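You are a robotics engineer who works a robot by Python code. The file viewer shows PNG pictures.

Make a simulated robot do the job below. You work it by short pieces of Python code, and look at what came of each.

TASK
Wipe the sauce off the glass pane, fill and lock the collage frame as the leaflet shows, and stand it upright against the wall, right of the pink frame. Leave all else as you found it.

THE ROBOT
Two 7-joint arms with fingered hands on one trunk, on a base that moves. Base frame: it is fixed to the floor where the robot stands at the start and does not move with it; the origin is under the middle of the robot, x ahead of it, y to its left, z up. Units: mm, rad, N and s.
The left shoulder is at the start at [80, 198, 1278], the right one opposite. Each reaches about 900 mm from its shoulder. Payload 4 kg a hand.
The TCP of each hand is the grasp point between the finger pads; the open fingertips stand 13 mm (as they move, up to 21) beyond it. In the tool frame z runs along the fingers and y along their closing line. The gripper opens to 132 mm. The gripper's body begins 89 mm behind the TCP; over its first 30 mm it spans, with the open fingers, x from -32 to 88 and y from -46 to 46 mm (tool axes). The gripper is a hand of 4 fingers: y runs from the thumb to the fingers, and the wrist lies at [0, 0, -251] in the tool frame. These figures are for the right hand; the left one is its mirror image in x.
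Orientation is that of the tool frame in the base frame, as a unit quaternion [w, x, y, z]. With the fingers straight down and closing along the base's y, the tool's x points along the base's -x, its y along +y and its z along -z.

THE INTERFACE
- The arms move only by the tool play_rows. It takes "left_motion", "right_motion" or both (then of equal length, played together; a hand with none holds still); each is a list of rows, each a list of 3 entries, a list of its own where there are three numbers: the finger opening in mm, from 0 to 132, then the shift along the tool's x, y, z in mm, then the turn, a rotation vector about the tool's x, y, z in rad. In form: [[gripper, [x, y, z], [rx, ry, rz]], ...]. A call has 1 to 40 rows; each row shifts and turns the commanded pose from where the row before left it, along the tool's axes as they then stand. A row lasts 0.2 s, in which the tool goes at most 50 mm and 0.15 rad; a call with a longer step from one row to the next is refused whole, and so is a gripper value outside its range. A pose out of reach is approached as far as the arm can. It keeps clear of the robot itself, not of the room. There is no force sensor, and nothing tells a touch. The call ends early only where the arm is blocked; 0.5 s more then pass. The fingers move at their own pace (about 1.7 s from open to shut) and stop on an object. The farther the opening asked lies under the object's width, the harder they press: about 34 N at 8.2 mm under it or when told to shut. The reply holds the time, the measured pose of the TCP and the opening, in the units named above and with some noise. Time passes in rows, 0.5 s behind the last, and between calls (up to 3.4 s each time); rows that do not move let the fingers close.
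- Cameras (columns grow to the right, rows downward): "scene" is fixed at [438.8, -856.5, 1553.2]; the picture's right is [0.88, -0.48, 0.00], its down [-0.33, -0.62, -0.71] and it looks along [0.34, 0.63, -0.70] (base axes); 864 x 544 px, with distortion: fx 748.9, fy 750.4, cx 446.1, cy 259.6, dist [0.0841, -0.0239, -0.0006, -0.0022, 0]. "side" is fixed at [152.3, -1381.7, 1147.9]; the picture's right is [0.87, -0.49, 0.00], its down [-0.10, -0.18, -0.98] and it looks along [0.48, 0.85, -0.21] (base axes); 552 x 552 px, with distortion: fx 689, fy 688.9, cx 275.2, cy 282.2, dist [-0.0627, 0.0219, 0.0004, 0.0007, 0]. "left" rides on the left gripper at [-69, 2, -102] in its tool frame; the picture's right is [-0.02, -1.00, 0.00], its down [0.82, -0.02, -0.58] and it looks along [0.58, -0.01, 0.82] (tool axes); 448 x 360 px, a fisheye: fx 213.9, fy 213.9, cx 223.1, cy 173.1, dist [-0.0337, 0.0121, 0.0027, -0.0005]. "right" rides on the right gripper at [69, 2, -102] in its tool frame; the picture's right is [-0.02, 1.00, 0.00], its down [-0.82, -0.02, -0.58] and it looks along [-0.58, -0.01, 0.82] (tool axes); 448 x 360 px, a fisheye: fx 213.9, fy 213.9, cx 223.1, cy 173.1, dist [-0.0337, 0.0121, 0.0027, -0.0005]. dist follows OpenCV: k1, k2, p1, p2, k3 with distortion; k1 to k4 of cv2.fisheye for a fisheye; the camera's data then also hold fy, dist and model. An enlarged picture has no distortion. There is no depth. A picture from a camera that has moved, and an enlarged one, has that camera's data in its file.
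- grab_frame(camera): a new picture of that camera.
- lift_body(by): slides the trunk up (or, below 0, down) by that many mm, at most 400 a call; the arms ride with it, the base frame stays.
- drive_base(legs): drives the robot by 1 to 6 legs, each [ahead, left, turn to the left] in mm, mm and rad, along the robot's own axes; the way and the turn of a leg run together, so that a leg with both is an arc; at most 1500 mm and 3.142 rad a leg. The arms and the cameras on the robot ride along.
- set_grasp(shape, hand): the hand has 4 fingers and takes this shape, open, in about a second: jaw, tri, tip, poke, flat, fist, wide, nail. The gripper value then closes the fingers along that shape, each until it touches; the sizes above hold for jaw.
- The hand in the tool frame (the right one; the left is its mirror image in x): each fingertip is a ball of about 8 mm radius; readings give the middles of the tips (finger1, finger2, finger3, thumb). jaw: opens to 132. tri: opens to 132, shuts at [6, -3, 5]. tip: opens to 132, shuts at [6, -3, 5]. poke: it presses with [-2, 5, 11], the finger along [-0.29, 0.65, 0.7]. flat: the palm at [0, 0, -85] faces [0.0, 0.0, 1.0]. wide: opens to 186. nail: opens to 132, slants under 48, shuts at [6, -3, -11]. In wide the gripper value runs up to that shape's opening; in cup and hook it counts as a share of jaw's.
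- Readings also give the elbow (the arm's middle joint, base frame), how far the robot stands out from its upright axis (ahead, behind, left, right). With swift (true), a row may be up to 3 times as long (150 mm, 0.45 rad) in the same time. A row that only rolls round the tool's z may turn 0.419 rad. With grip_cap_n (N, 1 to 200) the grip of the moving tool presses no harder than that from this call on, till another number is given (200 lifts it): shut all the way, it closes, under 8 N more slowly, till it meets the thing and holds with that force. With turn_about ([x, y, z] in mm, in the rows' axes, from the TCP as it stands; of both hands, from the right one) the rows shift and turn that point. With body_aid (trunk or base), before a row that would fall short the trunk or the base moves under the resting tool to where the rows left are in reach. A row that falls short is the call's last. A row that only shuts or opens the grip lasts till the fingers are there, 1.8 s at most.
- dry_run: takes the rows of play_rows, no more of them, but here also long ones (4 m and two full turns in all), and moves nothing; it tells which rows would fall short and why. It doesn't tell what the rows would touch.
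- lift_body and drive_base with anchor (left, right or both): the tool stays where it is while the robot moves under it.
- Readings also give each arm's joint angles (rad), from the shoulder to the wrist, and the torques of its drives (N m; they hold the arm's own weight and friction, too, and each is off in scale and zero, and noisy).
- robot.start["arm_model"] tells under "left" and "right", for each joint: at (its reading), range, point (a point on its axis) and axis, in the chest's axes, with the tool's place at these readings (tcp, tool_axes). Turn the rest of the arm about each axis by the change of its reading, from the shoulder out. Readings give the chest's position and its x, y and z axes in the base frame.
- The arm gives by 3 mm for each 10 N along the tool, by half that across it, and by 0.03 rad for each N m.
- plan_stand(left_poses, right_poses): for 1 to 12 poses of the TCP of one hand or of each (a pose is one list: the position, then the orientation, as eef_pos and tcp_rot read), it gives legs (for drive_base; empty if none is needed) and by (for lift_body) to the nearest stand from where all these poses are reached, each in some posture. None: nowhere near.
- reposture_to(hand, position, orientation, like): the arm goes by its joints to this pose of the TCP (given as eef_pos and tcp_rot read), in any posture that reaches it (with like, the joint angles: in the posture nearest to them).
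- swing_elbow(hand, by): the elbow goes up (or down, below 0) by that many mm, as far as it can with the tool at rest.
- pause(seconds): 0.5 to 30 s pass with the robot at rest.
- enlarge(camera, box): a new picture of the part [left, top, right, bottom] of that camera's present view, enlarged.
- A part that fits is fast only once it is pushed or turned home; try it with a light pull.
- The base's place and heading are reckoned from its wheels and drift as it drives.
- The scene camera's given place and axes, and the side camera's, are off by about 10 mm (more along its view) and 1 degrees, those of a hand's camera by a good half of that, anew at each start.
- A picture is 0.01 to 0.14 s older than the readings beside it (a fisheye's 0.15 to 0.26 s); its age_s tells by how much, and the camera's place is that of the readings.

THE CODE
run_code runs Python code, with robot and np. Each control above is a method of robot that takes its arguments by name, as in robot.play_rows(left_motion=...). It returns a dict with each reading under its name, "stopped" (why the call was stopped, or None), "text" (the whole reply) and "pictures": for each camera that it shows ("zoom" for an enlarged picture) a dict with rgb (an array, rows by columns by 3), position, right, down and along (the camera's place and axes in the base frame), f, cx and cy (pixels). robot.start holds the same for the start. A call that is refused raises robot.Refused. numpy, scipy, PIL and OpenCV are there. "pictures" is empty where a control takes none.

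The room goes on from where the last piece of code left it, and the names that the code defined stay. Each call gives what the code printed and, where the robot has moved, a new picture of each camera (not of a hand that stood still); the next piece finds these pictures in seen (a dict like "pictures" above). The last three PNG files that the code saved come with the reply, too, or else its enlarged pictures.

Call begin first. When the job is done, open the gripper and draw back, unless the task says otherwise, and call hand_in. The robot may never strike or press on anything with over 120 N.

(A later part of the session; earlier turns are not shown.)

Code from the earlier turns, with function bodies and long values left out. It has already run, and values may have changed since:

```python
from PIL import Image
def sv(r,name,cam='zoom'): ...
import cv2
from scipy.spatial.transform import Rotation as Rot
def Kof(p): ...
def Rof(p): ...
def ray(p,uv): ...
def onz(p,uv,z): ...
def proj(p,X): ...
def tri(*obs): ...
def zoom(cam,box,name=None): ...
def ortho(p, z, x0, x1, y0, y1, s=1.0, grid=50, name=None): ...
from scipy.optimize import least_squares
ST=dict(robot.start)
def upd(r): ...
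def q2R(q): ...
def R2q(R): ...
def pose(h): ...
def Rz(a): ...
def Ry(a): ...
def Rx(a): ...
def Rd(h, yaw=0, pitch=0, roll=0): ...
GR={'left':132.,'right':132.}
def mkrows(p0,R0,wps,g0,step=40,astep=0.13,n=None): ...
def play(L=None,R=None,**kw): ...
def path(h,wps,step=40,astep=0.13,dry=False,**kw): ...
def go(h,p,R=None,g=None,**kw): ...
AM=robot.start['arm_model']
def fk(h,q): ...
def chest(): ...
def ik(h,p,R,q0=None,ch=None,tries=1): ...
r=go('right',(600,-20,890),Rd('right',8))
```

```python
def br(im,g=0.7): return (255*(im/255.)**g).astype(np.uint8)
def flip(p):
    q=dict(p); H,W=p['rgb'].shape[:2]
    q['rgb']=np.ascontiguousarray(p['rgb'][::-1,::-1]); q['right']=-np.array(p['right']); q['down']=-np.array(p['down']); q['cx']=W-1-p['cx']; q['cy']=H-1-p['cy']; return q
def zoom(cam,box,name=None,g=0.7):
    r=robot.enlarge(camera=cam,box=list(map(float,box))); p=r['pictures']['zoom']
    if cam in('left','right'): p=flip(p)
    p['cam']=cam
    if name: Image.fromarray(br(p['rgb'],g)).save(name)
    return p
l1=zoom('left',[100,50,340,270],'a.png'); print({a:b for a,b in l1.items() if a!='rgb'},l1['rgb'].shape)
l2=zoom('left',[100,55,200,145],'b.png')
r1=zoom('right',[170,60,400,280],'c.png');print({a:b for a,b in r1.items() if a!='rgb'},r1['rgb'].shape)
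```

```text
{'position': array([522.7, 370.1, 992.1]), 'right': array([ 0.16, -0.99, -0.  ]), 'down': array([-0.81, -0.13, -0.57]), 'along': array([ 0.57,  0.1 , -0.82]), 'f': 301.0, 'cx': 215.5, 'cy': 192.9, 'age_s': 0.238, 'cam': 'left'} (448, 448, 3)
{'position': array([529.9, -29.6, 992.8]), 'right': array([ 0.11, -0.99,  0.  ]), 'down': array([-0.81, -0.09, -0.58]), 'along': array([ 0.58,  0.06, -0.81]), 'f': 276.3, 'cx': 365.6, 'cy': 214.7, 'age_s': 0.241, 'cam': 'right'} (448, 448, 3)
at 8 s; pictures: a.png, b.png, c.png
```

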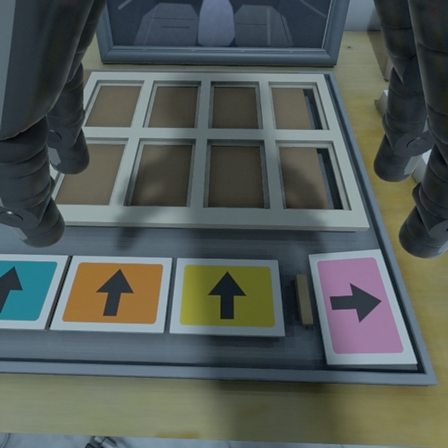

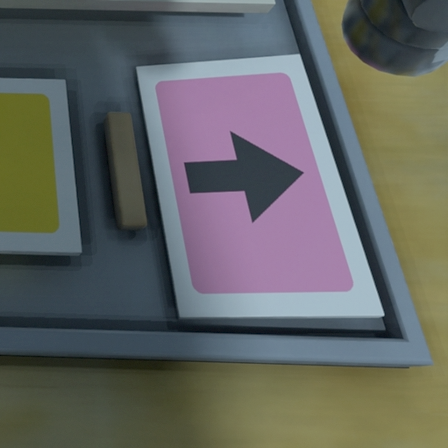

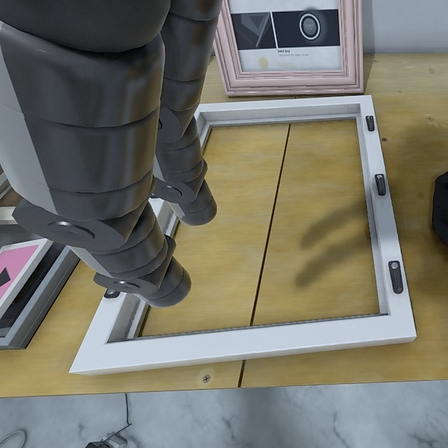

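```python
import time
t=time.time()
for i in range(3):
    r=robot.grab_frame(camera='right'); p=r['pictures']['right']; print(list(r.keys()), p['position'],p['along'])
print(time.time()-t)
A=[];B=[]
for i in range(6):
    r=upd(robot.pause(seconds=0.5)); A.append(r['right_eef_pos']+r['right_tcp_rot']); p=robot.grab_frame(camera='right')['pictures']['right']; B.append(np.r_[p['position'],p['along']*1000])
print(np.array(A)*[1,1,1,1000,1000,1000,1000]); print(np.array(B)); print(r['time_s'],time.time()-t)
```

```text
['stopped', 'text', 'taken', 'pictures'] [529.9 -29.6 992.8] [ 0.58  0.06 -0.81]
['stopped', 'text', 'taken', 'pictures'] [529.9 -29.6 992.8] [ 0.58  0.06 -0.81]
['stopped', 'text', 'taken', 'pictures'] [529.9 -29.6 992.8] [ 0.58  0.06 -0.81]
1.8239200115203857
[[598.1 -20.9 890.5   1.  -69.  998.    0. ]
 [598.  -21.  890.6   1.  -69.  998.    0. ]
 [598.  -21.  890.6   1.  -69.  998.    0. ]
 [598.1 -21.  890.5   1.  -69.  998.    0. ]
 [598.  -21.  890.5   1.  -69.  998.    0. ]
 [598.  -21.  890.5   1.  -69.  998.    0. ]]
[[ 529.6  -29.8  993.   576.3   62.4 -814.9]
 [ 529.5  -29.9  993.   576.3   62.5 -814.8]
 [ 529.5  -29.8  993.   576.3   62.5 -814.9]
 [ 529.6  -29.8  993.   576.3   62.4 -814.9]
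 [ 529.5  -29.8  993.   576.3   62.5 -814.9]
 [ 529.5  -29.8  993.   576.3   62.5 -814.9]]
11.1 7.515353202819824
at 11 s; pictures: scene, side
```

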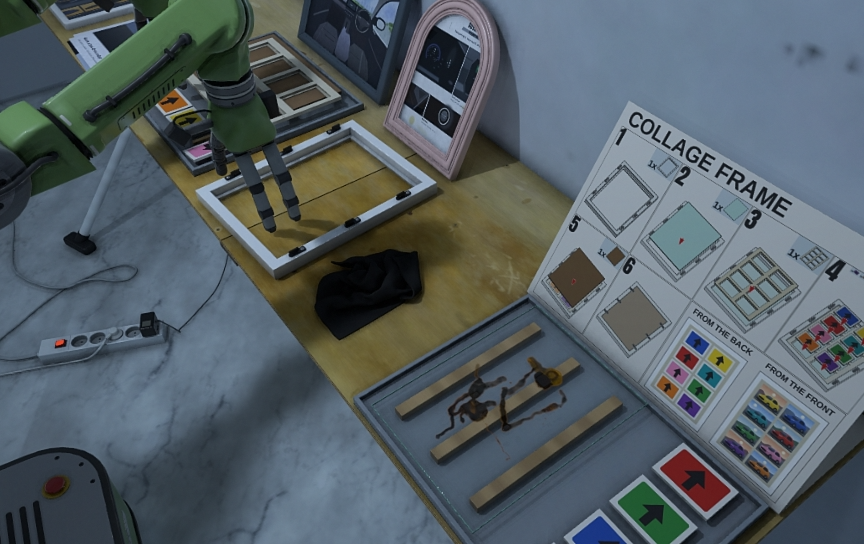

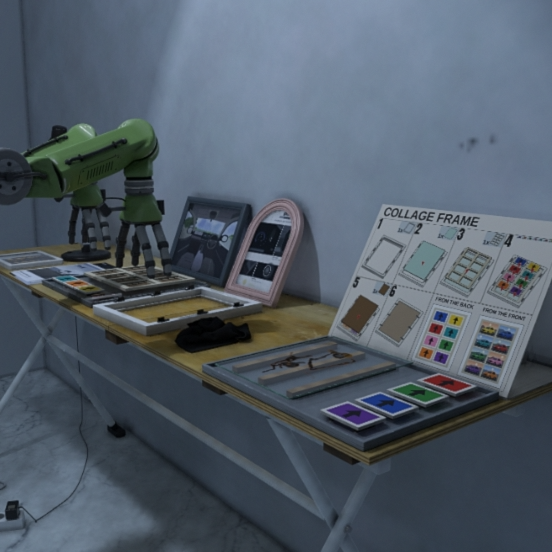

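```python
def both(Lw,Rw,step=40,astep=0.13,dry=False,**kw):
    out={};P={}
    for h,wps in(('left',Lw),('right',Rw)):
        p0,R0=pose(h);W=[];R=R0;g=GR[h]
        for w in wps:
            if len(w)>1 and w[1] is not None:R=w[1]
            if len(w)>2 and w[2] is not None:g=w[2]
            W.append((np.array(w[0],float),R,g))
        P[h]=(p0,R0,W)
    n=[]
    for i in range(len(Lw)):
        m=1
        for h in P:
            p0,R0,W=P[h]; pa,Ra=(p0,R0) if i==0 else W[i-1][:2]
            m=max(m,int(np.ceil(np.linalg.norm(W[i][0]-pa)/step)),int(np.ceil(Rot.from_matrix(Ra.T@W[i][1]).magnitude()/astep)))
        n.append(m)
    rows={h:mkrows(*P[h],0,n=n) for h in P}
    if dry: print(robot.dry_run(left_motion=rows['left'][:40],right_motion=rows['right'][:40])['text']);return
    r=play(L=rows['left'],R=rows['right'],**kw)
    for h in P:
        p,R1=pose(h);W=P[h][2]
        print(h,'at',p,'err',p-W[-1][0],'rot',np.degrees(Rot.from_matrix(R1@W[-1][1].T).as_rotvec()),'open',ST[h+'_opening'])
    return r
both([((440,250,890),Rd('left',0))],[((440,-150,890),Rd('right',0))])
r=upd(robot.drive_base(legs=[[275,-95,0]])); print(r['text'])
```

```text
left at [440.9 248.1 890.5] err [ 0.9 -1.9  0.5] rot [-0.34 -0.34  0.  ] open 131.8
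right at [ 440.7 -150.1  892.3] err [ 0.7 -0.1  2.3] rot [0.34 0.   0.34] open 131.8
time_s: 15.8
left_eef_pos: [713.7, 153.8, 891.7]
left_tcp_rot: [0.004, 1.0, 0.0, 0.003]
left_opening: 131.8
left_shape: jaw
left_fingertips: [[-18.1, 73.6, 5.0], [17.6, 74.1, 4.5], [18.5, -73.9, 5.6], [-18.1, -74.3, 4.3]]
left_joint angles: [0.145, -0.333, 0.97, 1.431, 1.323, -2.882, -0.396]
left_joint torques: [-0.81, 7.44, 10.3, 6.16, -0.12, 0.21, -0.08]
left_elbow: [427.9, 109.7, 1028.5]
right_eef_pos: [716.1, -245.3, 892.5]
right_tcp_rot: [0.001, -0.003, 1.0, 0.002]
right_opening: 131.8
right_shape: jaw
right_fingertips: [[17.9, 74.8, 4.7], [-17.9, 73.7, 4.6], [-18.5, -74.3, 5.6], [17.5, -73.6, 5.0]]
right_joint angles: [-0.127, -0.38, 1.068, 1.347, 1.943, 2.763, 0.489]
right_joint torques: [0.2, 9.68, 12.91, 8.84, 0.04, -0.06, 0.14]
right_elbow: [432.0, -284.3, 1036.3]
trunk travel left (down, up): [-711.0, 129.0]
robot x, y, heading: [276.8, -95.1, 0.002]
stands out: [497.0, 275.0, 332.0, 275.0]
chest position: [276.2, -94.2, 1301.8]
chest axes: [[1.0, 0.001, 0.0008], [-0.001, 1.0, -0.0012], [-0.0008, 0.0012, 1.0]]
at 16 s; pictures: scene, right, left, side
```

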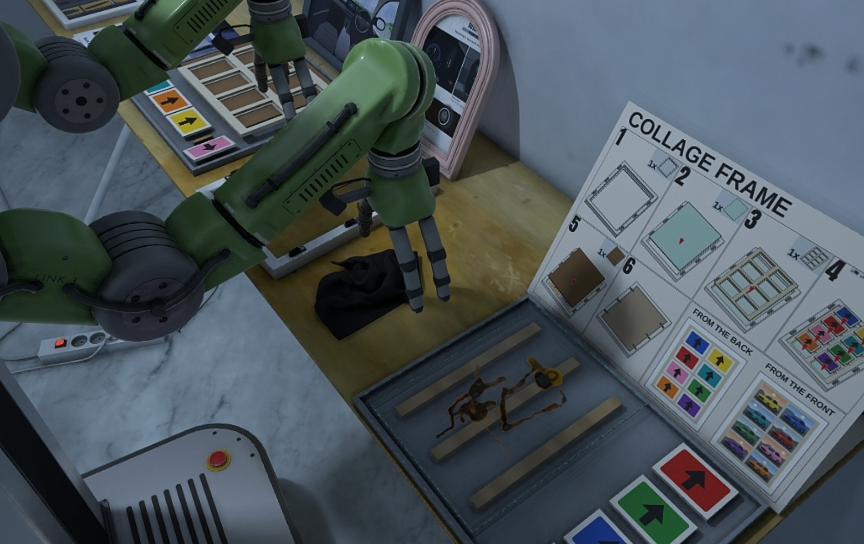

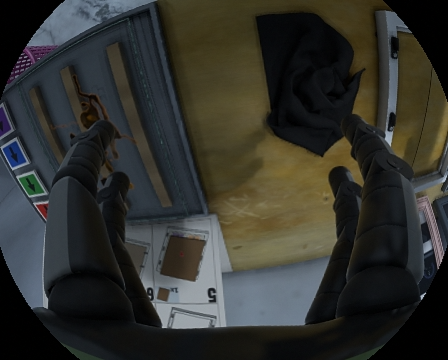

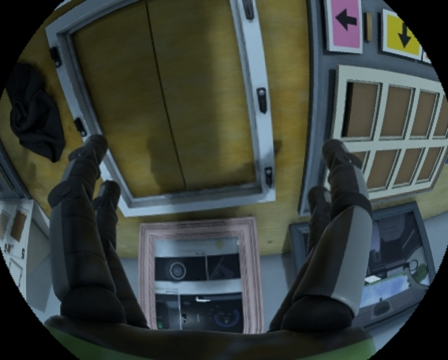

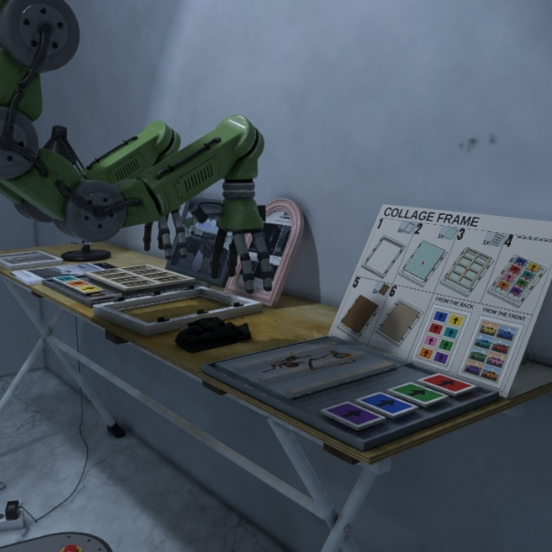

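```python
upd(robot.set_grasp(shape='wide',hand='right')); upd(robot.set_grasp(shape='wide',hand='left')); GR['left']=GR['right']=186.
go('left',(640,330,890),Rd('left',10))
CAL={'left':[],'right':[]}
def snap(h,box=(103,0,343,240)):
    upd(robot.pause(seconds=0.5))
    p=zoom(h,box); p['tcp']=pose(h); return p
def look(h,tgt,yaw,pitch,dist):
    R=Rd(h,yaw,pitch); sx=1 if h=='right' else -1
    a=np.radians(20); d=R@np.array([-sx*np.sin(a),0,np.cos(a)])
    cam=np.array(tgt)-d*dist
    return cam-R@np.array([sx*69,2,-102]),R
VIEWS=[(0,0,230),(-40,0,200),(-85,0,230),(0,15,200),(45,-10,240),(90,0,200)]
for y,pt,d in VIEWS:
    p,R=look('right',(720,-40,745),y,pt,d); print(p,ik('right',p,R))
```

```text
left at [639.5 330.2 890. ] err [-0.5  0.2  0. ] rot [-0.49  0.3  -0.02] open 186.0
[710.34 -42.   859.13] (0.0008489639138065365, array([-0.62,  0.  ,  0.69,  1.26,  2.11,  2.56,  1.16]))
[719.17 -41.92 830.94] (0.0014412224353351655, array([-0.61,  0.07,  0.56,  1.27,  2.21,  2.43,  1.94]))
[717.17 -30.55 859.13] (0.002245694724724805, array([-0.63,  0.16,  0.44,  1.39,  2.04,  2.65,  2.58]))
[698.33 -42.   828.16] (0.0013172773077451561, array([-0.74, -0.21,  0.67,  1.45,  2.24,  2.12,  1.54]))
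[727.47 -35.36 868.92] (0.0007750024847365857, array([-0.62,  0.17,  0.81,  0.85,  1.99,  2.67,  0.28]))
[722.   -39.4  830.94] (0.0005438794016505024, array([-0.61, -0.04,  0.82,  1.04,  2.3 ,  2.3 , -0.23]))
at 19 s; pictures: scene, right, left, side
```

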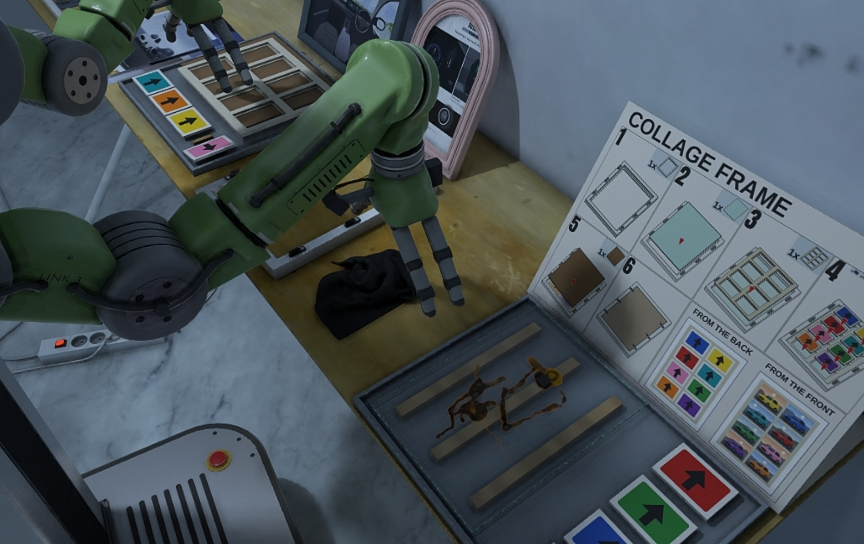

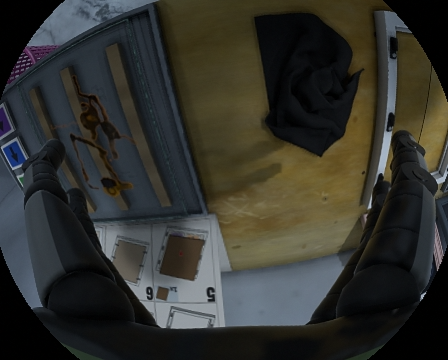

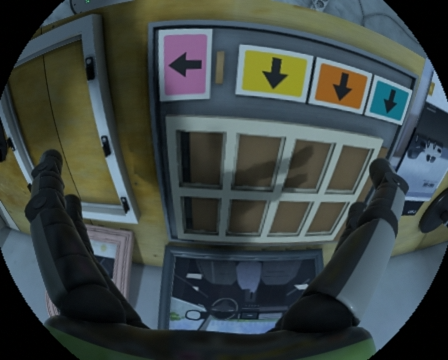

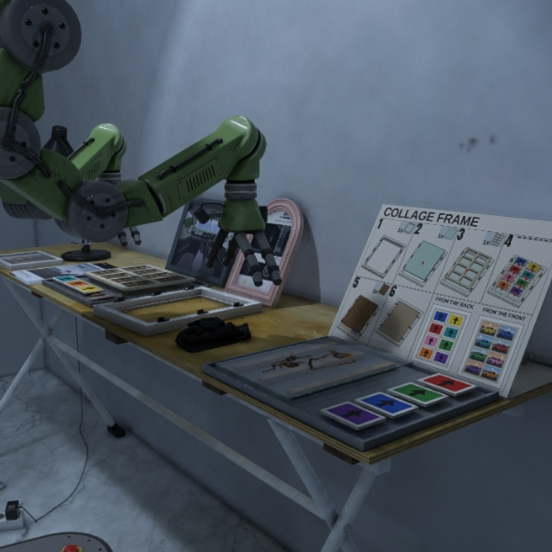

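```python
def sheet(ims,name,cols=3):
    H=max(i.shape[0] for i in ims);W=max(i.shape[1] for i in ims);n=len(ims);rows=(n+cols-1)//cols
    o=np.zeros((rows*H,min(n,cols)*W,3),np.uint8)
    for k,i in enumerate(ims): o[k//cols*H:k//cols*H+i.shape[0],k%cols*W:k%cols*W+i.shape[1]]=i
    Image.fromarray(o).save(name)
for y,pt,d in VIEWS:
    p,R=look('right',(720,-20,745),y,pt,d); go('right',p,R)
    CAL['right'].append(snap('right',(120,10,326,216)))
sheet([br(p['rgb']) for p in CAL['right']],'a.png')
```

```text
right at [711.4 -21.9 857.4] err [ 1.06  0.1  -1.73] rot [-0.11  0.   -0.23] open 186.0
right at [719.9 -21.8 831.5] err [0.73 0.12 0.56] rot [-0.04 -0.11 -0.24] open 186.0
right at [717.3  -9.7 859.9] err [0.13 0.85 0.77] rot [ 0.23  0.25 -0.06] open 186.0
right at [696.3 -23.2 829.2] err [-2.03 -1.2   1.04] rot [-0.01 -0.06  0.11] open 186.0
right at [728.8 -16.  867.6] err [ 1.33 -0.64 -1.32] rot [-0.2  -0.02  0.01] open 186.0
right at [723.1 -19.  830.1] err [ 1.1   0.4  -0.84] rot [0.24 0.08 0.32] open 186.0
at 34 s; pictures: scene, right, side, a.png
```

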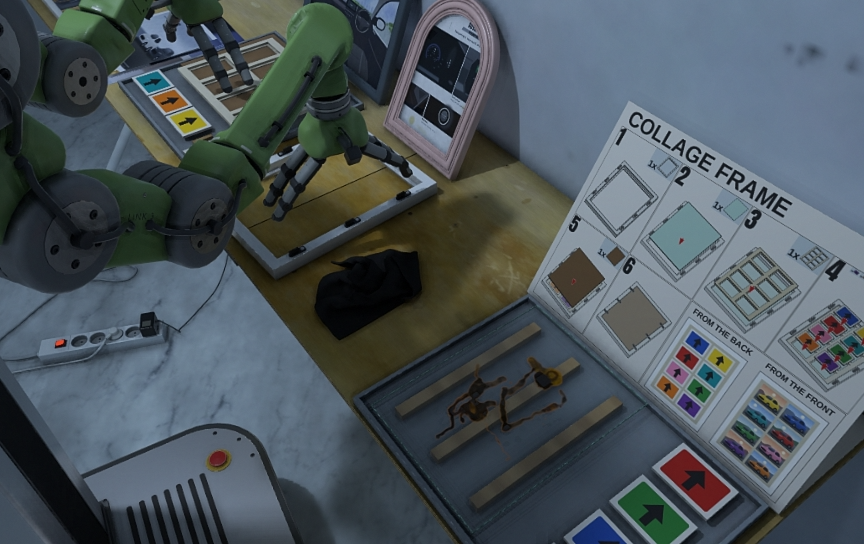

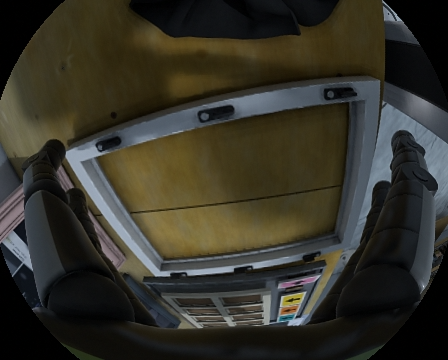

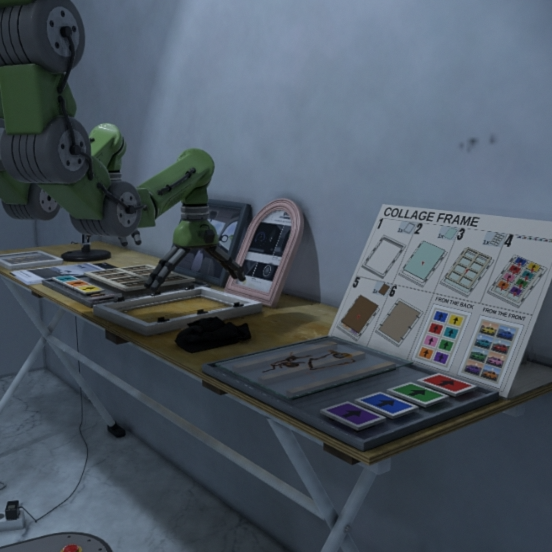

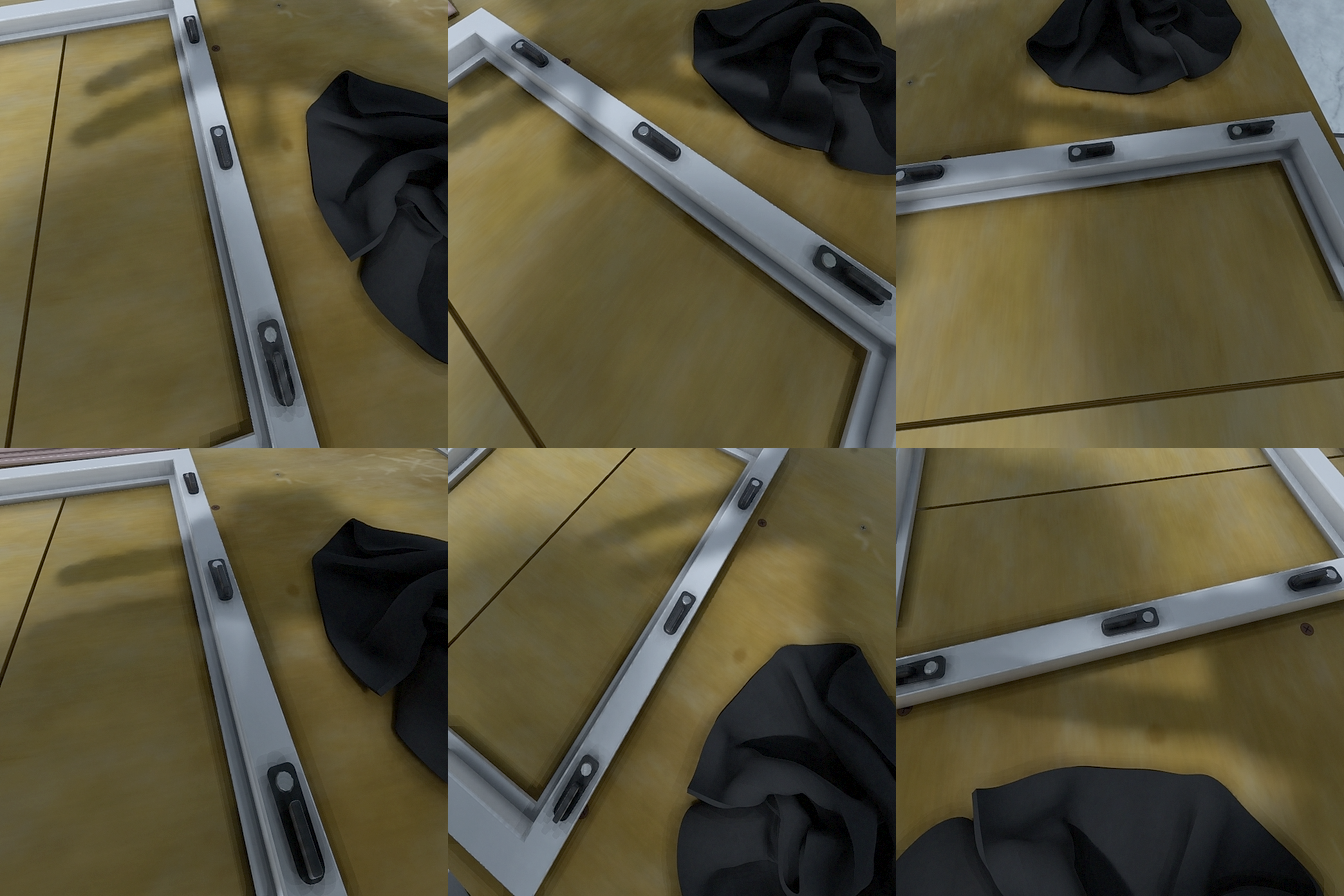

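```python
go('right',(700,-380,880),Rd('right',0))
for y,pt,d in [(0,0,230),(40,0,200),(85,0,230),(0,15,200),(-45,-10,240),(-90,0,200)]:
    p,R=look('left',(720,-10,745),y,pt,d); go('left',p,R)
    CAL['left'].append(snap('left',(120,10,326,216)))
sheet([br(p['rgb']) for p in CAL['left']],'a.png')
```

```text
right at [ 700.9 -381.1  881.2] err [ 0.9 -1.1  1.2] rot [0.11 0.23 0.11] open 186.0
left at [712.4  -7.6 858.3] err [ 2.06  0.4  -0.83] rot [-0.34  0.11  0.11] open 186.0
left at [719.1  -6.4 831.3] err [-0.07  1.68  0.36] rot [ 0.37 -0.35  0.13] open 186.0
left at [716.8 -20.6 859.5] err [-0.37 -1.15  0.37] rot [ 0.34  0.31 -0.11] open 186.0
left at [697.2  -7.6 827.2] err [-1.13  0.4  -0.96] rot [0.   0.41 0.  ] open 186.0
left at [728.9 -14.7 869.3] err [ 1.43 -0.06  0.38] rot [-0.09 -0.41  0.03] open 186.0
left at [723.4  -9.6 830.3] err [ 1.4   1.   -0.64] rot [ 0.08 -0.08 -0.32] open 186.0
at 53 s; pictures: scene, right, left, side, a.png
```

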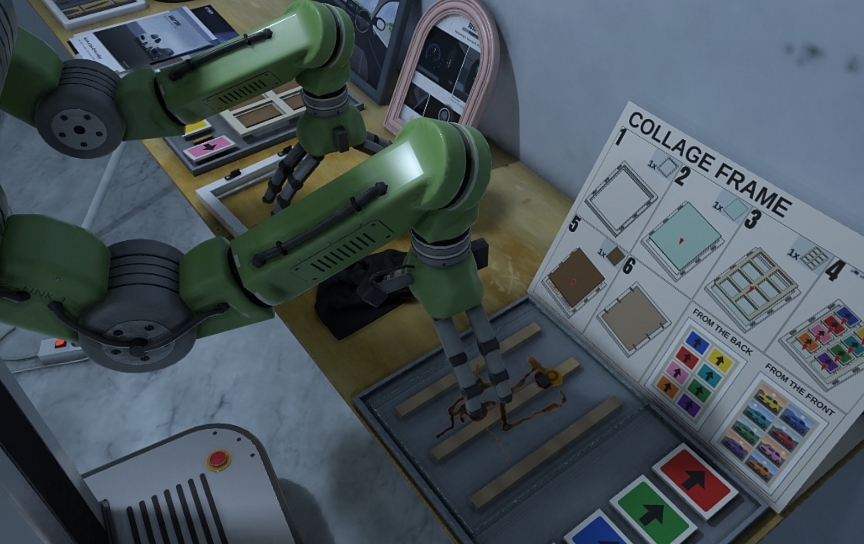

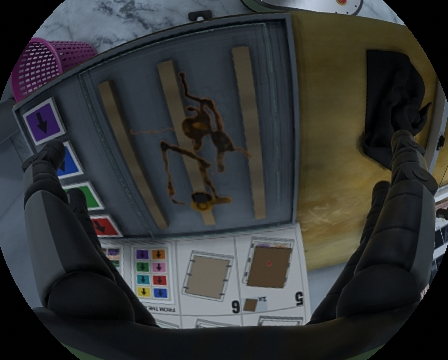

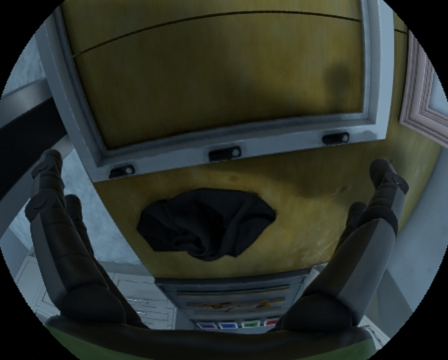

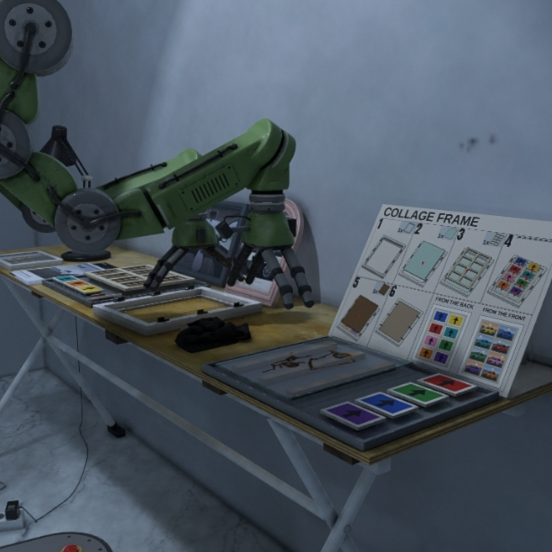

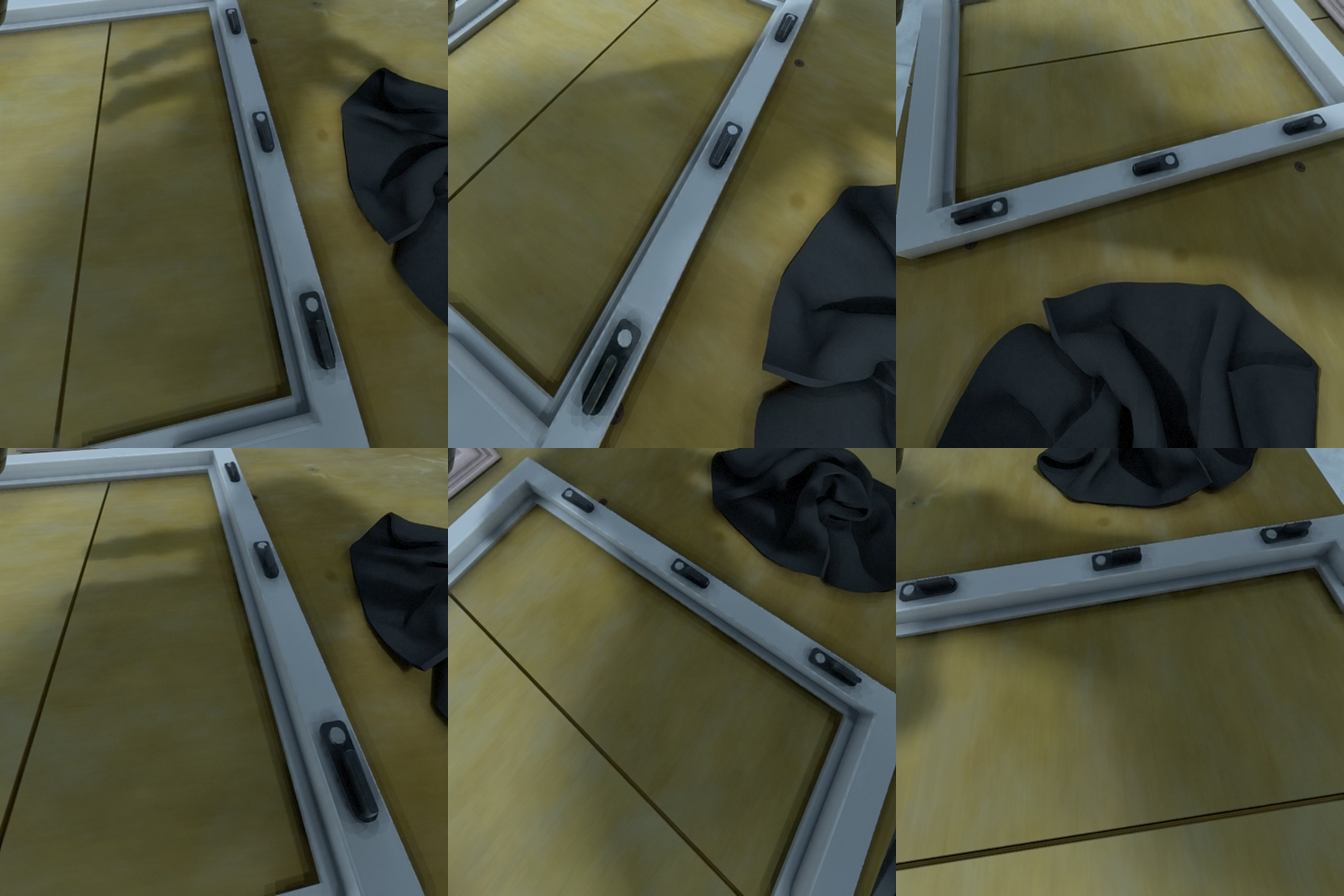

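```python
OBS={'right':[dict(n=(270,334),m=(219,133),f=(191,20),s=(216,48),k=(287,144)),
 dict(n=(830,260),m=(642,131),f=(519,45),c=(481,8)),
 dict(n=(1236,130),m=(1077,153),f=(902,176),d=(1311,112)),
 dict(n=(285,781),m=(218,566),f=(190,476),s=(216,507),k=(291,582)),
 dict(n=(588,769),m=(686,600),f=(755,484),s=(762,523),k=(740,655)),
 dict(n=(931,667),m=(1149,617),f=(1331,574),s=(1307,629),k=(1158,736))],
'left':[dict(n=(312,303),m=(261,118),f=(232,13),k=(322,134)),
 dict(n=(624,338),m=(732,131),f=(790,20),s=(799,63),k=(796,201)),
 dict(n=(998,207),m=(1170,160),f=(1318,121),s=(1299,167),k=(1181,246),d=(911,257)),
 dict(n=(337,735),m=(262,547),f=(230,466),k=(334,575)),
 dict(n=(818,657),m=(679,567),f=(569,494),c=(527,458),k=(719,536)),
 dict(n=(1271,535),m=(1101,561),f=(908,592),k=(1103,522))]}
def blob(im,uv,sign=1,r=7):
    g=cv2.GaussianBlur(im.astype(np.float32).mean(2),(0,0),0.7)*sign;u,v=int(round(uv[0])),int(round(uv[1]))
    u0,v0=max(u-r,0),max(v-r,0);w=g[v0:v+r+1,u0:u+r+1];c=g[v-1:v+2,u-1:u+2].mean();lo=np.percentile(w,15)
    m=(w>(c+lo)/2).astype(np.uint8);n,l=cv2.connectedComponents(m,connectivity=4);k=l[v-v0,u-u0]
    if k==0: return np.array(uv,float)
    ys,xs=np.nonzero(l==k);o=np.array([xs.mean()+u0,ys.mean()+v0])
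    return o if np.linalg.norm(o-uv)<1.6 else np.array(uv,float)
D=[]
for h in OBS:
    for i,o in enumerate(OBS[h]):
        for k,uv in o.items():
            uv=np.array(uv,float)-[448*(i%3),448*(i//3)]
            if k in'nmf': uv=blob(CAL[h][i]['rgb'],uv,1,9 if k=='n' else 6)
            if k=='s': uv=blob(CAL[h][i]['rgb'],uv,-1,9)
            D.append((h,i,k,uv))
names=sorted({d[2] for d in D}); X0=np.array([tri(*[(CAL[h][i],uv) for h,i,k,uv in D if k==n])[0] for n in names])
def corr(p,x,extra=None):
    # x: shift and turn in the (flipped) camera's own axes
    q=dict(p);R=Rof(p);q['position']=p['position']+R@x[:3];R=R@Rot.from_rotvec(x[3:6]).as_matrix()
    if extra is not None: q['position']=q['position']+extra[:3];R=Rot.from_rotvec(extra[3:]).as_matrix()@R
    q['right'],q['down'],q['along']=R.T;return q
def res(x,sp=0.4,sr=0.002):
    c={'right':x[:6],'left':x[6:12]};X=x[12:12+3*len(names)].reshape(-1,3);E=x[12+3*len(names):].reshape(-1,6);o=[]
    for h,i,k,uv in D:
        q=corr(CAL[h][i],c[h],E[i+6*(h=='left')]);o.append((proj(q,X[names.index(k)])[0]-uv)/(1.5 if k in'kcd' else 0.6))
    return np.r_[np.ravel(o),(E/([sp]*3+[sr]*3)).ravel(),x[:12]/np.array(([5]*3+[.012]*3)*2)]
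x0=np.r_[np.zeros(12),X0.ravel(),np.zeros(72)]
print(np.sqrt(np.mean(res(x0)[:2*len(D)]**2)))
o=least_squares(res,x0,x_scale=np.r_[([1]*3+[.003]*3)*2,np.ones(X0.size),([1]*3+[.003]*3)*12])
x=o.x;print(np.sqrt(np.mean(o.fun[:2*len(D)]**2)));cov=np.linalg.inv(o.jac.T@o.jac);sd=np.sqrt(np.diag(cov))
k=np.array([1,1,1,57.3,57.3,57.3]);print(x[:6]*k,sd[:6]*k);print(x[6:12]*k,sd[6:12]*k)
for n,a,b in zip(names,x[12:12+X0.size].reshape(-1,3),X0):print(n,a,b)
print(x[12+X0.size:].reshape(-1,6)*k)
CC={'right':x[:6].copy(),'left':x[6:12].copy()}
```

```text
15.263443700006798
1.1961773094661499
[ 3.33 -5.13  9.37 -0.52  0.14  0.48] [0.75 1.19 1.81 0.23 0.29 0.38]
[-5.79  6.75 -0.94  0.37 -0.19  0.09] [0.83 1.19 1.89 0.23 0.29 0.38]
c [896.    -0.78 768.3 ] [870.19   2.16 792.58]
d [591.45 -63.13 766.61] [594.37 -58.03 768.99]
f [837.94  -4.12 774.91] [837.58  -4.56 778.05]
k [740.81 -70.19 752.36] [737.84 -71.25 761.3 ]
m [738.89 -24.13 775.66] [737.98 -24.9  779.06]
n [640.92 -44.05 776.13] [639.9  -45.17 779.89]
s [829.62 -24.14 749.5 ] [834.51 -22.52 745.86]
[[-0.02 -0.01 -0.06 -0.03  0.03  0.05]
 [-0.19  0.27 -0.23  0.07  0.09 -0.03]
 [-0.2  -0.41  0.09 -0.1  -0.03  0.04]
 [ 0.02  0.41 -0.    0.09  0.04  0.1 ]
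 [-0.04  0.05  0.35  0.02 -0.02 -0.1 ]
 [ 0.34  0.06 -0.17  0.04 -0.12 -0.05]
 [ 0.33 -0.21  0.27 -0.06 -0.16  0.07]
 [-0.42  0.06  0.23  0.02  0.04  0.07]
 [ 0.11 -0.34 -0.16 -0.14  0.07 -0.06]
 [ 0.19  0.23  0.03  0.05 -0.05  0.01]
 [-0.06 -0.08  0.02 -0.03  0.06 -0.01]
 [-0.05 -0.04 -0.37  0.03  0.01 -0.05]]
at 53 s; pictures: none, as the robot has not moved
```

```python
go('left',(700,130,880),Rd('left',0))
upd(robot.set_grasp(shape='jaw',hand='right')); upd(robot.set_grasp(shape='jaw',hand='left')); GR['left']=GR['right']=132.
go('right',(760,-250,860),Rd('right',0),50); go('left',(700,130,860),Rd('left',0),50)
def hz(h,box,name=None,g=0.7):
    p=zoom(h,box);q=corr(p,CC[h]);q['raw']=p;q['tcp']=pose(h);q['tips']=np.array(ST[h+'_fingertips'])
    if name: Image.fromarray(br(q['rgb'],g)).save(name)
    return q
def tips(h):
    p,R=pose(h);return p+np.array(ST[h+'_fingertips'])@R.T
def sph(p,c,r=8):
    d=c-p['position'];L=np.linalg.norm(d);d=d/L;a=np.cross(d,[0.3,0.1,1]);a/=np.linalg.norm(a);b=np.cross(d,a);t=np.linspace(0,6.283,40)
    return proj(p,c-d*r*r/L+r*np.sqrt(1-r*r/L/L)*(np.outer(np.cos(t),a)+np.outer(np.sin(t),b)))
def drawtips(p,s=2,g=0.5):
    im=cv2.resize(br(p['rgb'],g),None,fx=s,fy=s,interpolation=cv2.INTER_CUBIC);P,R=p['tcp']
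    for t in p['tips']:
        for u in sph(p,P+R@t): cv2.circle(im,tuple(int(round(a)) for a in (u+.5)*s-.5),1,(255,0,0),-1)
    return im
upd(robot.pause(seconds=1))
fr=hz('right',(150,85,300,235));fl=hz('left',(150,85,300,235))
print(fr['tips'],fl['tips'])
sheet([drawtips(fr,1.5),drawtips(fl,1.5)],'a.png')
```

```text
left at [698.1 130.4 880.2] err [-1.9  0.4  0.2] rot [-0.23  0.    0.34] open 186.0
right at [ 759.4 -249.7  860.4] err [-0.6  0.3  0.4] rot [-0.34 -0.11  0.  ] open 60.6
left at [700.5 128.  859.9] err [ 0.5 -2.  -0.1] rot [0.34 0.   0.23] open 59.9
[[ 18.3  33.1   4.5]
 [-18.4  32.6   5.2]
 [-17.8 -32.9   4.6]
 [ 18.1 -32.9   4.8]] [[-17.6  33.5   5.3]
 [ 17.9  33.    5. ]
 [ 18.3 -31.9   5. ]
 [-18.  -32.9   5.3]]
at 62 s; pictures: scene, right, left, side, a.png
```

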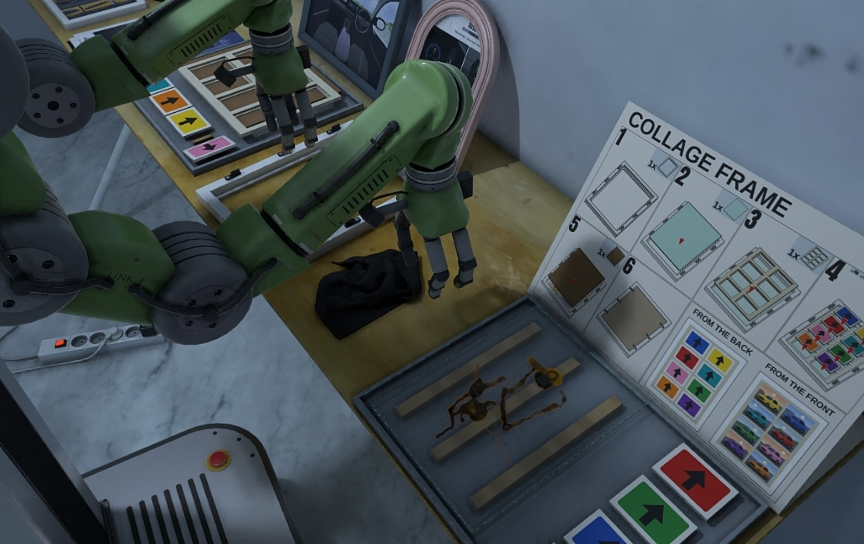

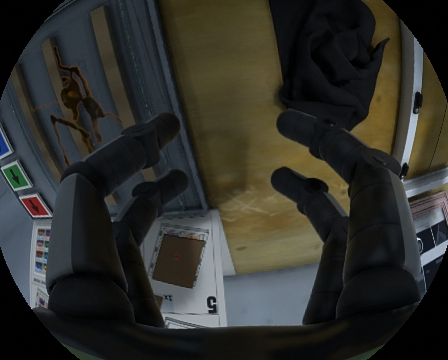

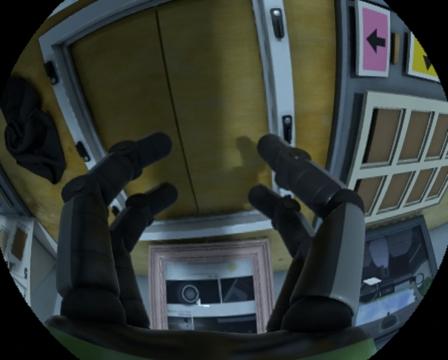

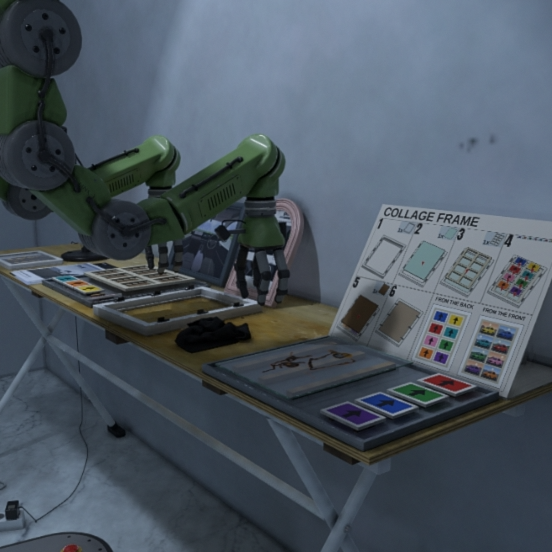

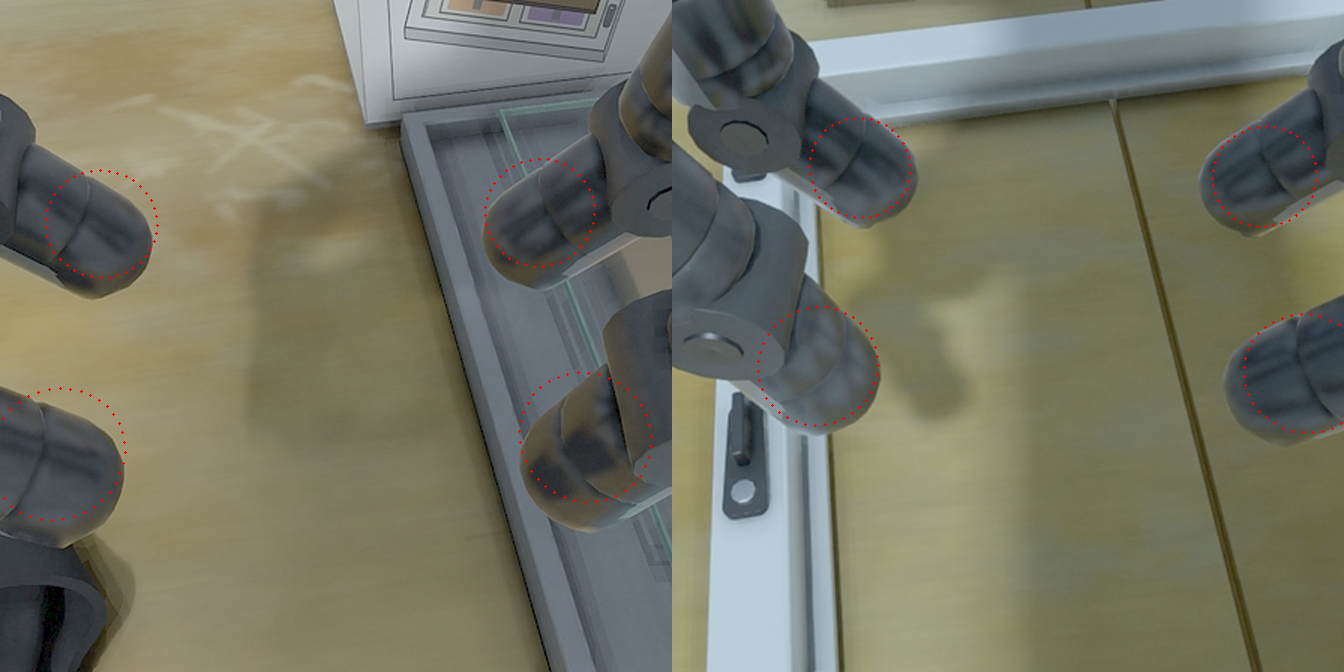

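```python
SIL={'right':{(-18,33):[(152,240),(135,280),(95,298),(140,207)],(18,33):[(123,470),(105,522),(62,547),(108,432)],(-18,-33):[(484,232),(500,272),(533,288),(495,198)],(18,-33):[(521,468),(540,510),(585,531),(530,432)]},
'left':{(18,-33):[(917,175),(900,210),(864,227),(905,143)],(-18,-33):[(881,367),(865,412),(822,435),(868,330)],(18,33):[(1199,182),(1215,220),(1250,236),(1212,148)],(-18,33):[(1224,385),(1243,425),(1285,444),(1240,345)]}}
FT={'right':fr,'left':fl}
def res2(x):
    o=list(res(x));c={'right':x[:6],'left':x[6:12]}
    for h in SIL:
        q=corr(FT[h]['raw'],c[h]);P,R=FT[h]['tcp']
        for (a,b),L in SIL[h].items():
            C=P+R@[a,b,5]
            uv=(np.array(L,float)-[672*(h=='left'),0]+.5)/1.5-.5
            for d in ray(q,uv): o.append((np.linalg.norm(np.cross(d,C-q['position']))-8)/0.4)
    return np.array(o)
o=least_squares(res2,x,x_scale=np.r_[([1]*3+[.003]*3)*2,np.ones(X0.size),([1]*3+[.003]*3)*12])
x=o.x;print(np.sqrt(np.mean(o.fun[:2*len(D)]**2)),o.fun[-32:]*.4);cov=np.linalg.inv(o.jac.T@o.jac);sd=np.sqrt(np.diag(cov))
k=np.array([1,1,1,57.3,57.3,57.3]);print(x[:6]*k,sd[:6]*k);print(x[6:12]*k,sd[6:12]*k)
for n,a,b in zip(names,x[12:12+X0.size].reshape(-1,3),X0):print(n,a)
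print(x[12+X0.size:].reshape(-1,6)*k)
CC={'right':x[:6].copy(),'left':x[6:12].copy()}
fr=hz('right',(150,85,300,235));fl=hz('left',(150,85,300,235))
sheet([drawtips(fr,1.5),drawtips(fl,1.5)],'a.png')
```

```text
1.230524733736148 [-0.54 -0.79  0.08  0.13 -0.76  0.11  1.02 -0.71 -0.23 -0.26  0.07  0.37 -0.74  0.04  0.79 -1.16  1.98  0.71 -0.03  2.02  0.41  0.48  0.83  0.71
  1.48  0.52 -0.09  1.94  1.22  0.89  0.34  0.75]
[  3.92 -10.     7.49  -1.29  -0.07   0.21] [0.4  0.44 0.44 0.18 0.16 0.15]
[-4.97  4.96 -4.09  0.21 -0.46 -0.22] [0.43 0.47 0.48 0.19 0.16 0.15]
c [900.44   0.   766.89]
d [591.03 -64.38 768.76]
f [838.45  -3.42 777.08]
k [741.39 -70.5  754.63]
m [739.1  -24.13 778.38]
n [640.87 -44.84 778.92]
s [830.7  -23.53 750.74]
[[-0.36  0.03  0.22 -0.01  0.03  0.04]
 [-0.44  0.71 -0.26  0.17  0.11 -0.05]
 [-0.16 -0.18  0.04 -0.04 -0.01  0.1 ]
 [-0.4   0.48  0.21  0.12  0.01  0.08]
 [-0.28 -0.28  0.56 -0.06  0.01 -0.05]
 [ 0.31 -0.57 -0.46 -0.1  -0.1  -0.01]
 [ 0.56 -0.18  0.24 -0.05 -0.21  0.07]
 [-0.23  0.29  0.08  0.06  0.05  0.06]
 [ 0.09 -0.17 -0.24 -0.11  0.1  -0.09]
 [ 0.87  0.31  0.09  0.05 -0.13  0.03]
 [ 0.   -0.11 -0.01 -0.04  0.05 -0.  ]
 [ 0.03 -0.32 -0.49 -0.03  0.03 -0.01]]
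at 62 s; pictures: a.png
```

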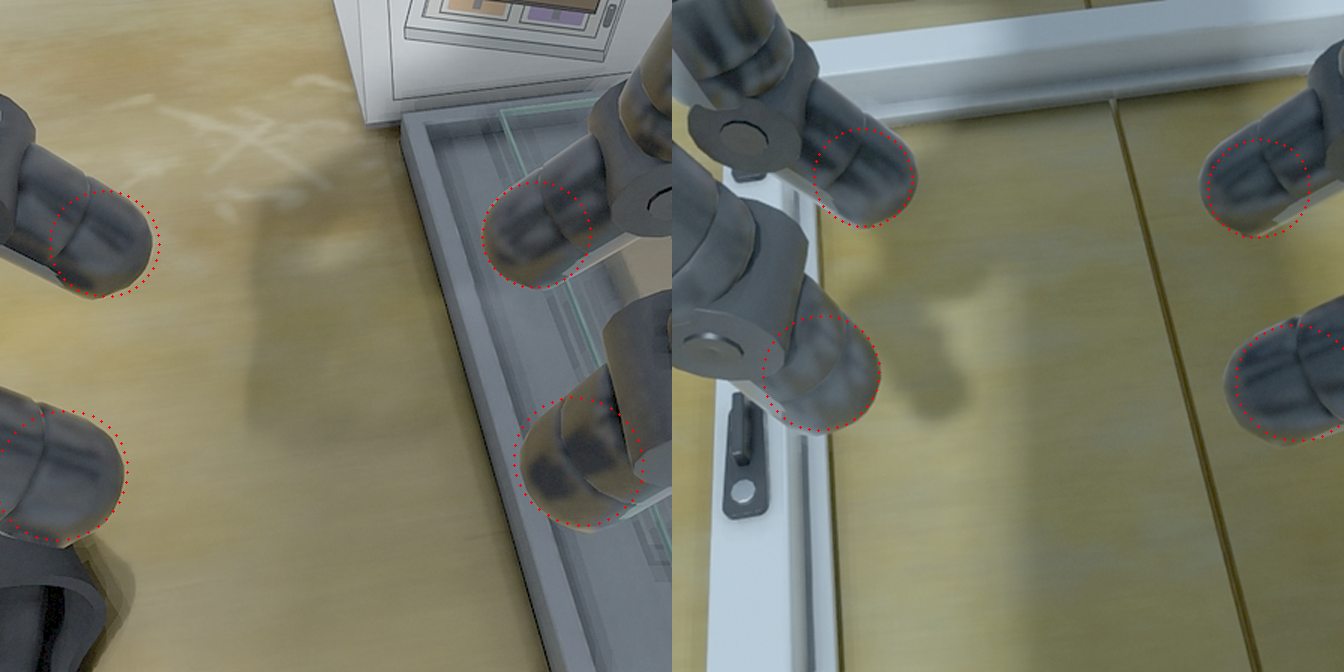

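```python
upd(robot.set_grasp(shape='wide',hand='right')); upd(robot.set_grasp(shape='wide',hand='left')); GR['left']=GR['right']=186.
def look2(h,tgt,yaw,pitch,roll,dist):
    R=Rd(h,yaw,pitch,roll); sx=1 if h=='right' else -1
    a=np.radians(22); d=R@np.array([-sx*np.sin(a),0,np.cos(a)])
    return np.array(tgt)-d*dist-R@np.array([sx*69,2,-102]),R
V2={'right':[(80,35,0,220),(90,-25,0,230),(10,10,30,250),(0,-25,0,250)],'left':[(-80,35,0,220),(-90,-25,0,230),(10,10,-30,250),(0,-25,0,250)]}
go('left',(660,330,890))
for h in('right','left'):
    for v in V2[h]:
        p,R=look2(h,(730,-25,778),*v); print(h,p,ik(h,p,R),(p+R@[0,110,0])[2],(p+R@[0,-110,0])[2])
```

```text
left at [660.2 330.5 888. ] err [ 0.2  0.5 -2. ] rot [-0.11  0.   -0.11] open 185.4
right [719.9  -93.77 853.84] (10.559656580831204, array([-0.19,  0.17, -0.21,  2.09,  2.86,  2.27, -0.26])) 853.8438532940511 853.8438532940511
right [732.     6.47 886.08] (0.001166051350611242, array([-0.83,  0.47,  0.69,  0.55,  1.67,  2.7 , -0.41])) 886.0807386557054 886.0807386557054
right [698.61 -98.19 883.43] (0.0014509235286344368, array([-0.2 , -0.19,  0.45,  1.83,  2.8 ,  2.36,  0.89])) 937.5977978139516 829.2689449826088
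right [762.51 -27.   906.05] (0.0012346587343023245, array([-0.48,  0.61,  0.63,  0.44,  2.07,  2.86,  0.83])) 906.0533293507968 906.0533293507968
left [719.9   43.77 853.84] (0.0008772522123222704, array([ 0.25, -0.44,  0.94,  1.34,  1.49, -2.32, -2.19])) 853.8438532940511 853.8438532940511
left [732.   -56.47 886.08] (0.0006187407098460804, array([-0.62, -0.06,  1.08,  0.81,  0.89, -2.86, -1.38])) 886.0807386557054 886.0807386557054
left [675.47  33.04 883.43] (0.0007209990295791316, array([ 0.19, -0.88,  1.21,  1.54,  1.24, -2.09, -0.81])) 937.5977978139516 829.2689449826088
left [762.51 -23.   906.05] (0.0016065321351069215, array([-0.24,  0.3 ,  1.25,  0.04,  1.25, -2.69, -0.17])) 906.0533293507968 906.0533293507968
at 66 s; pictures: scene, right, left, side
```

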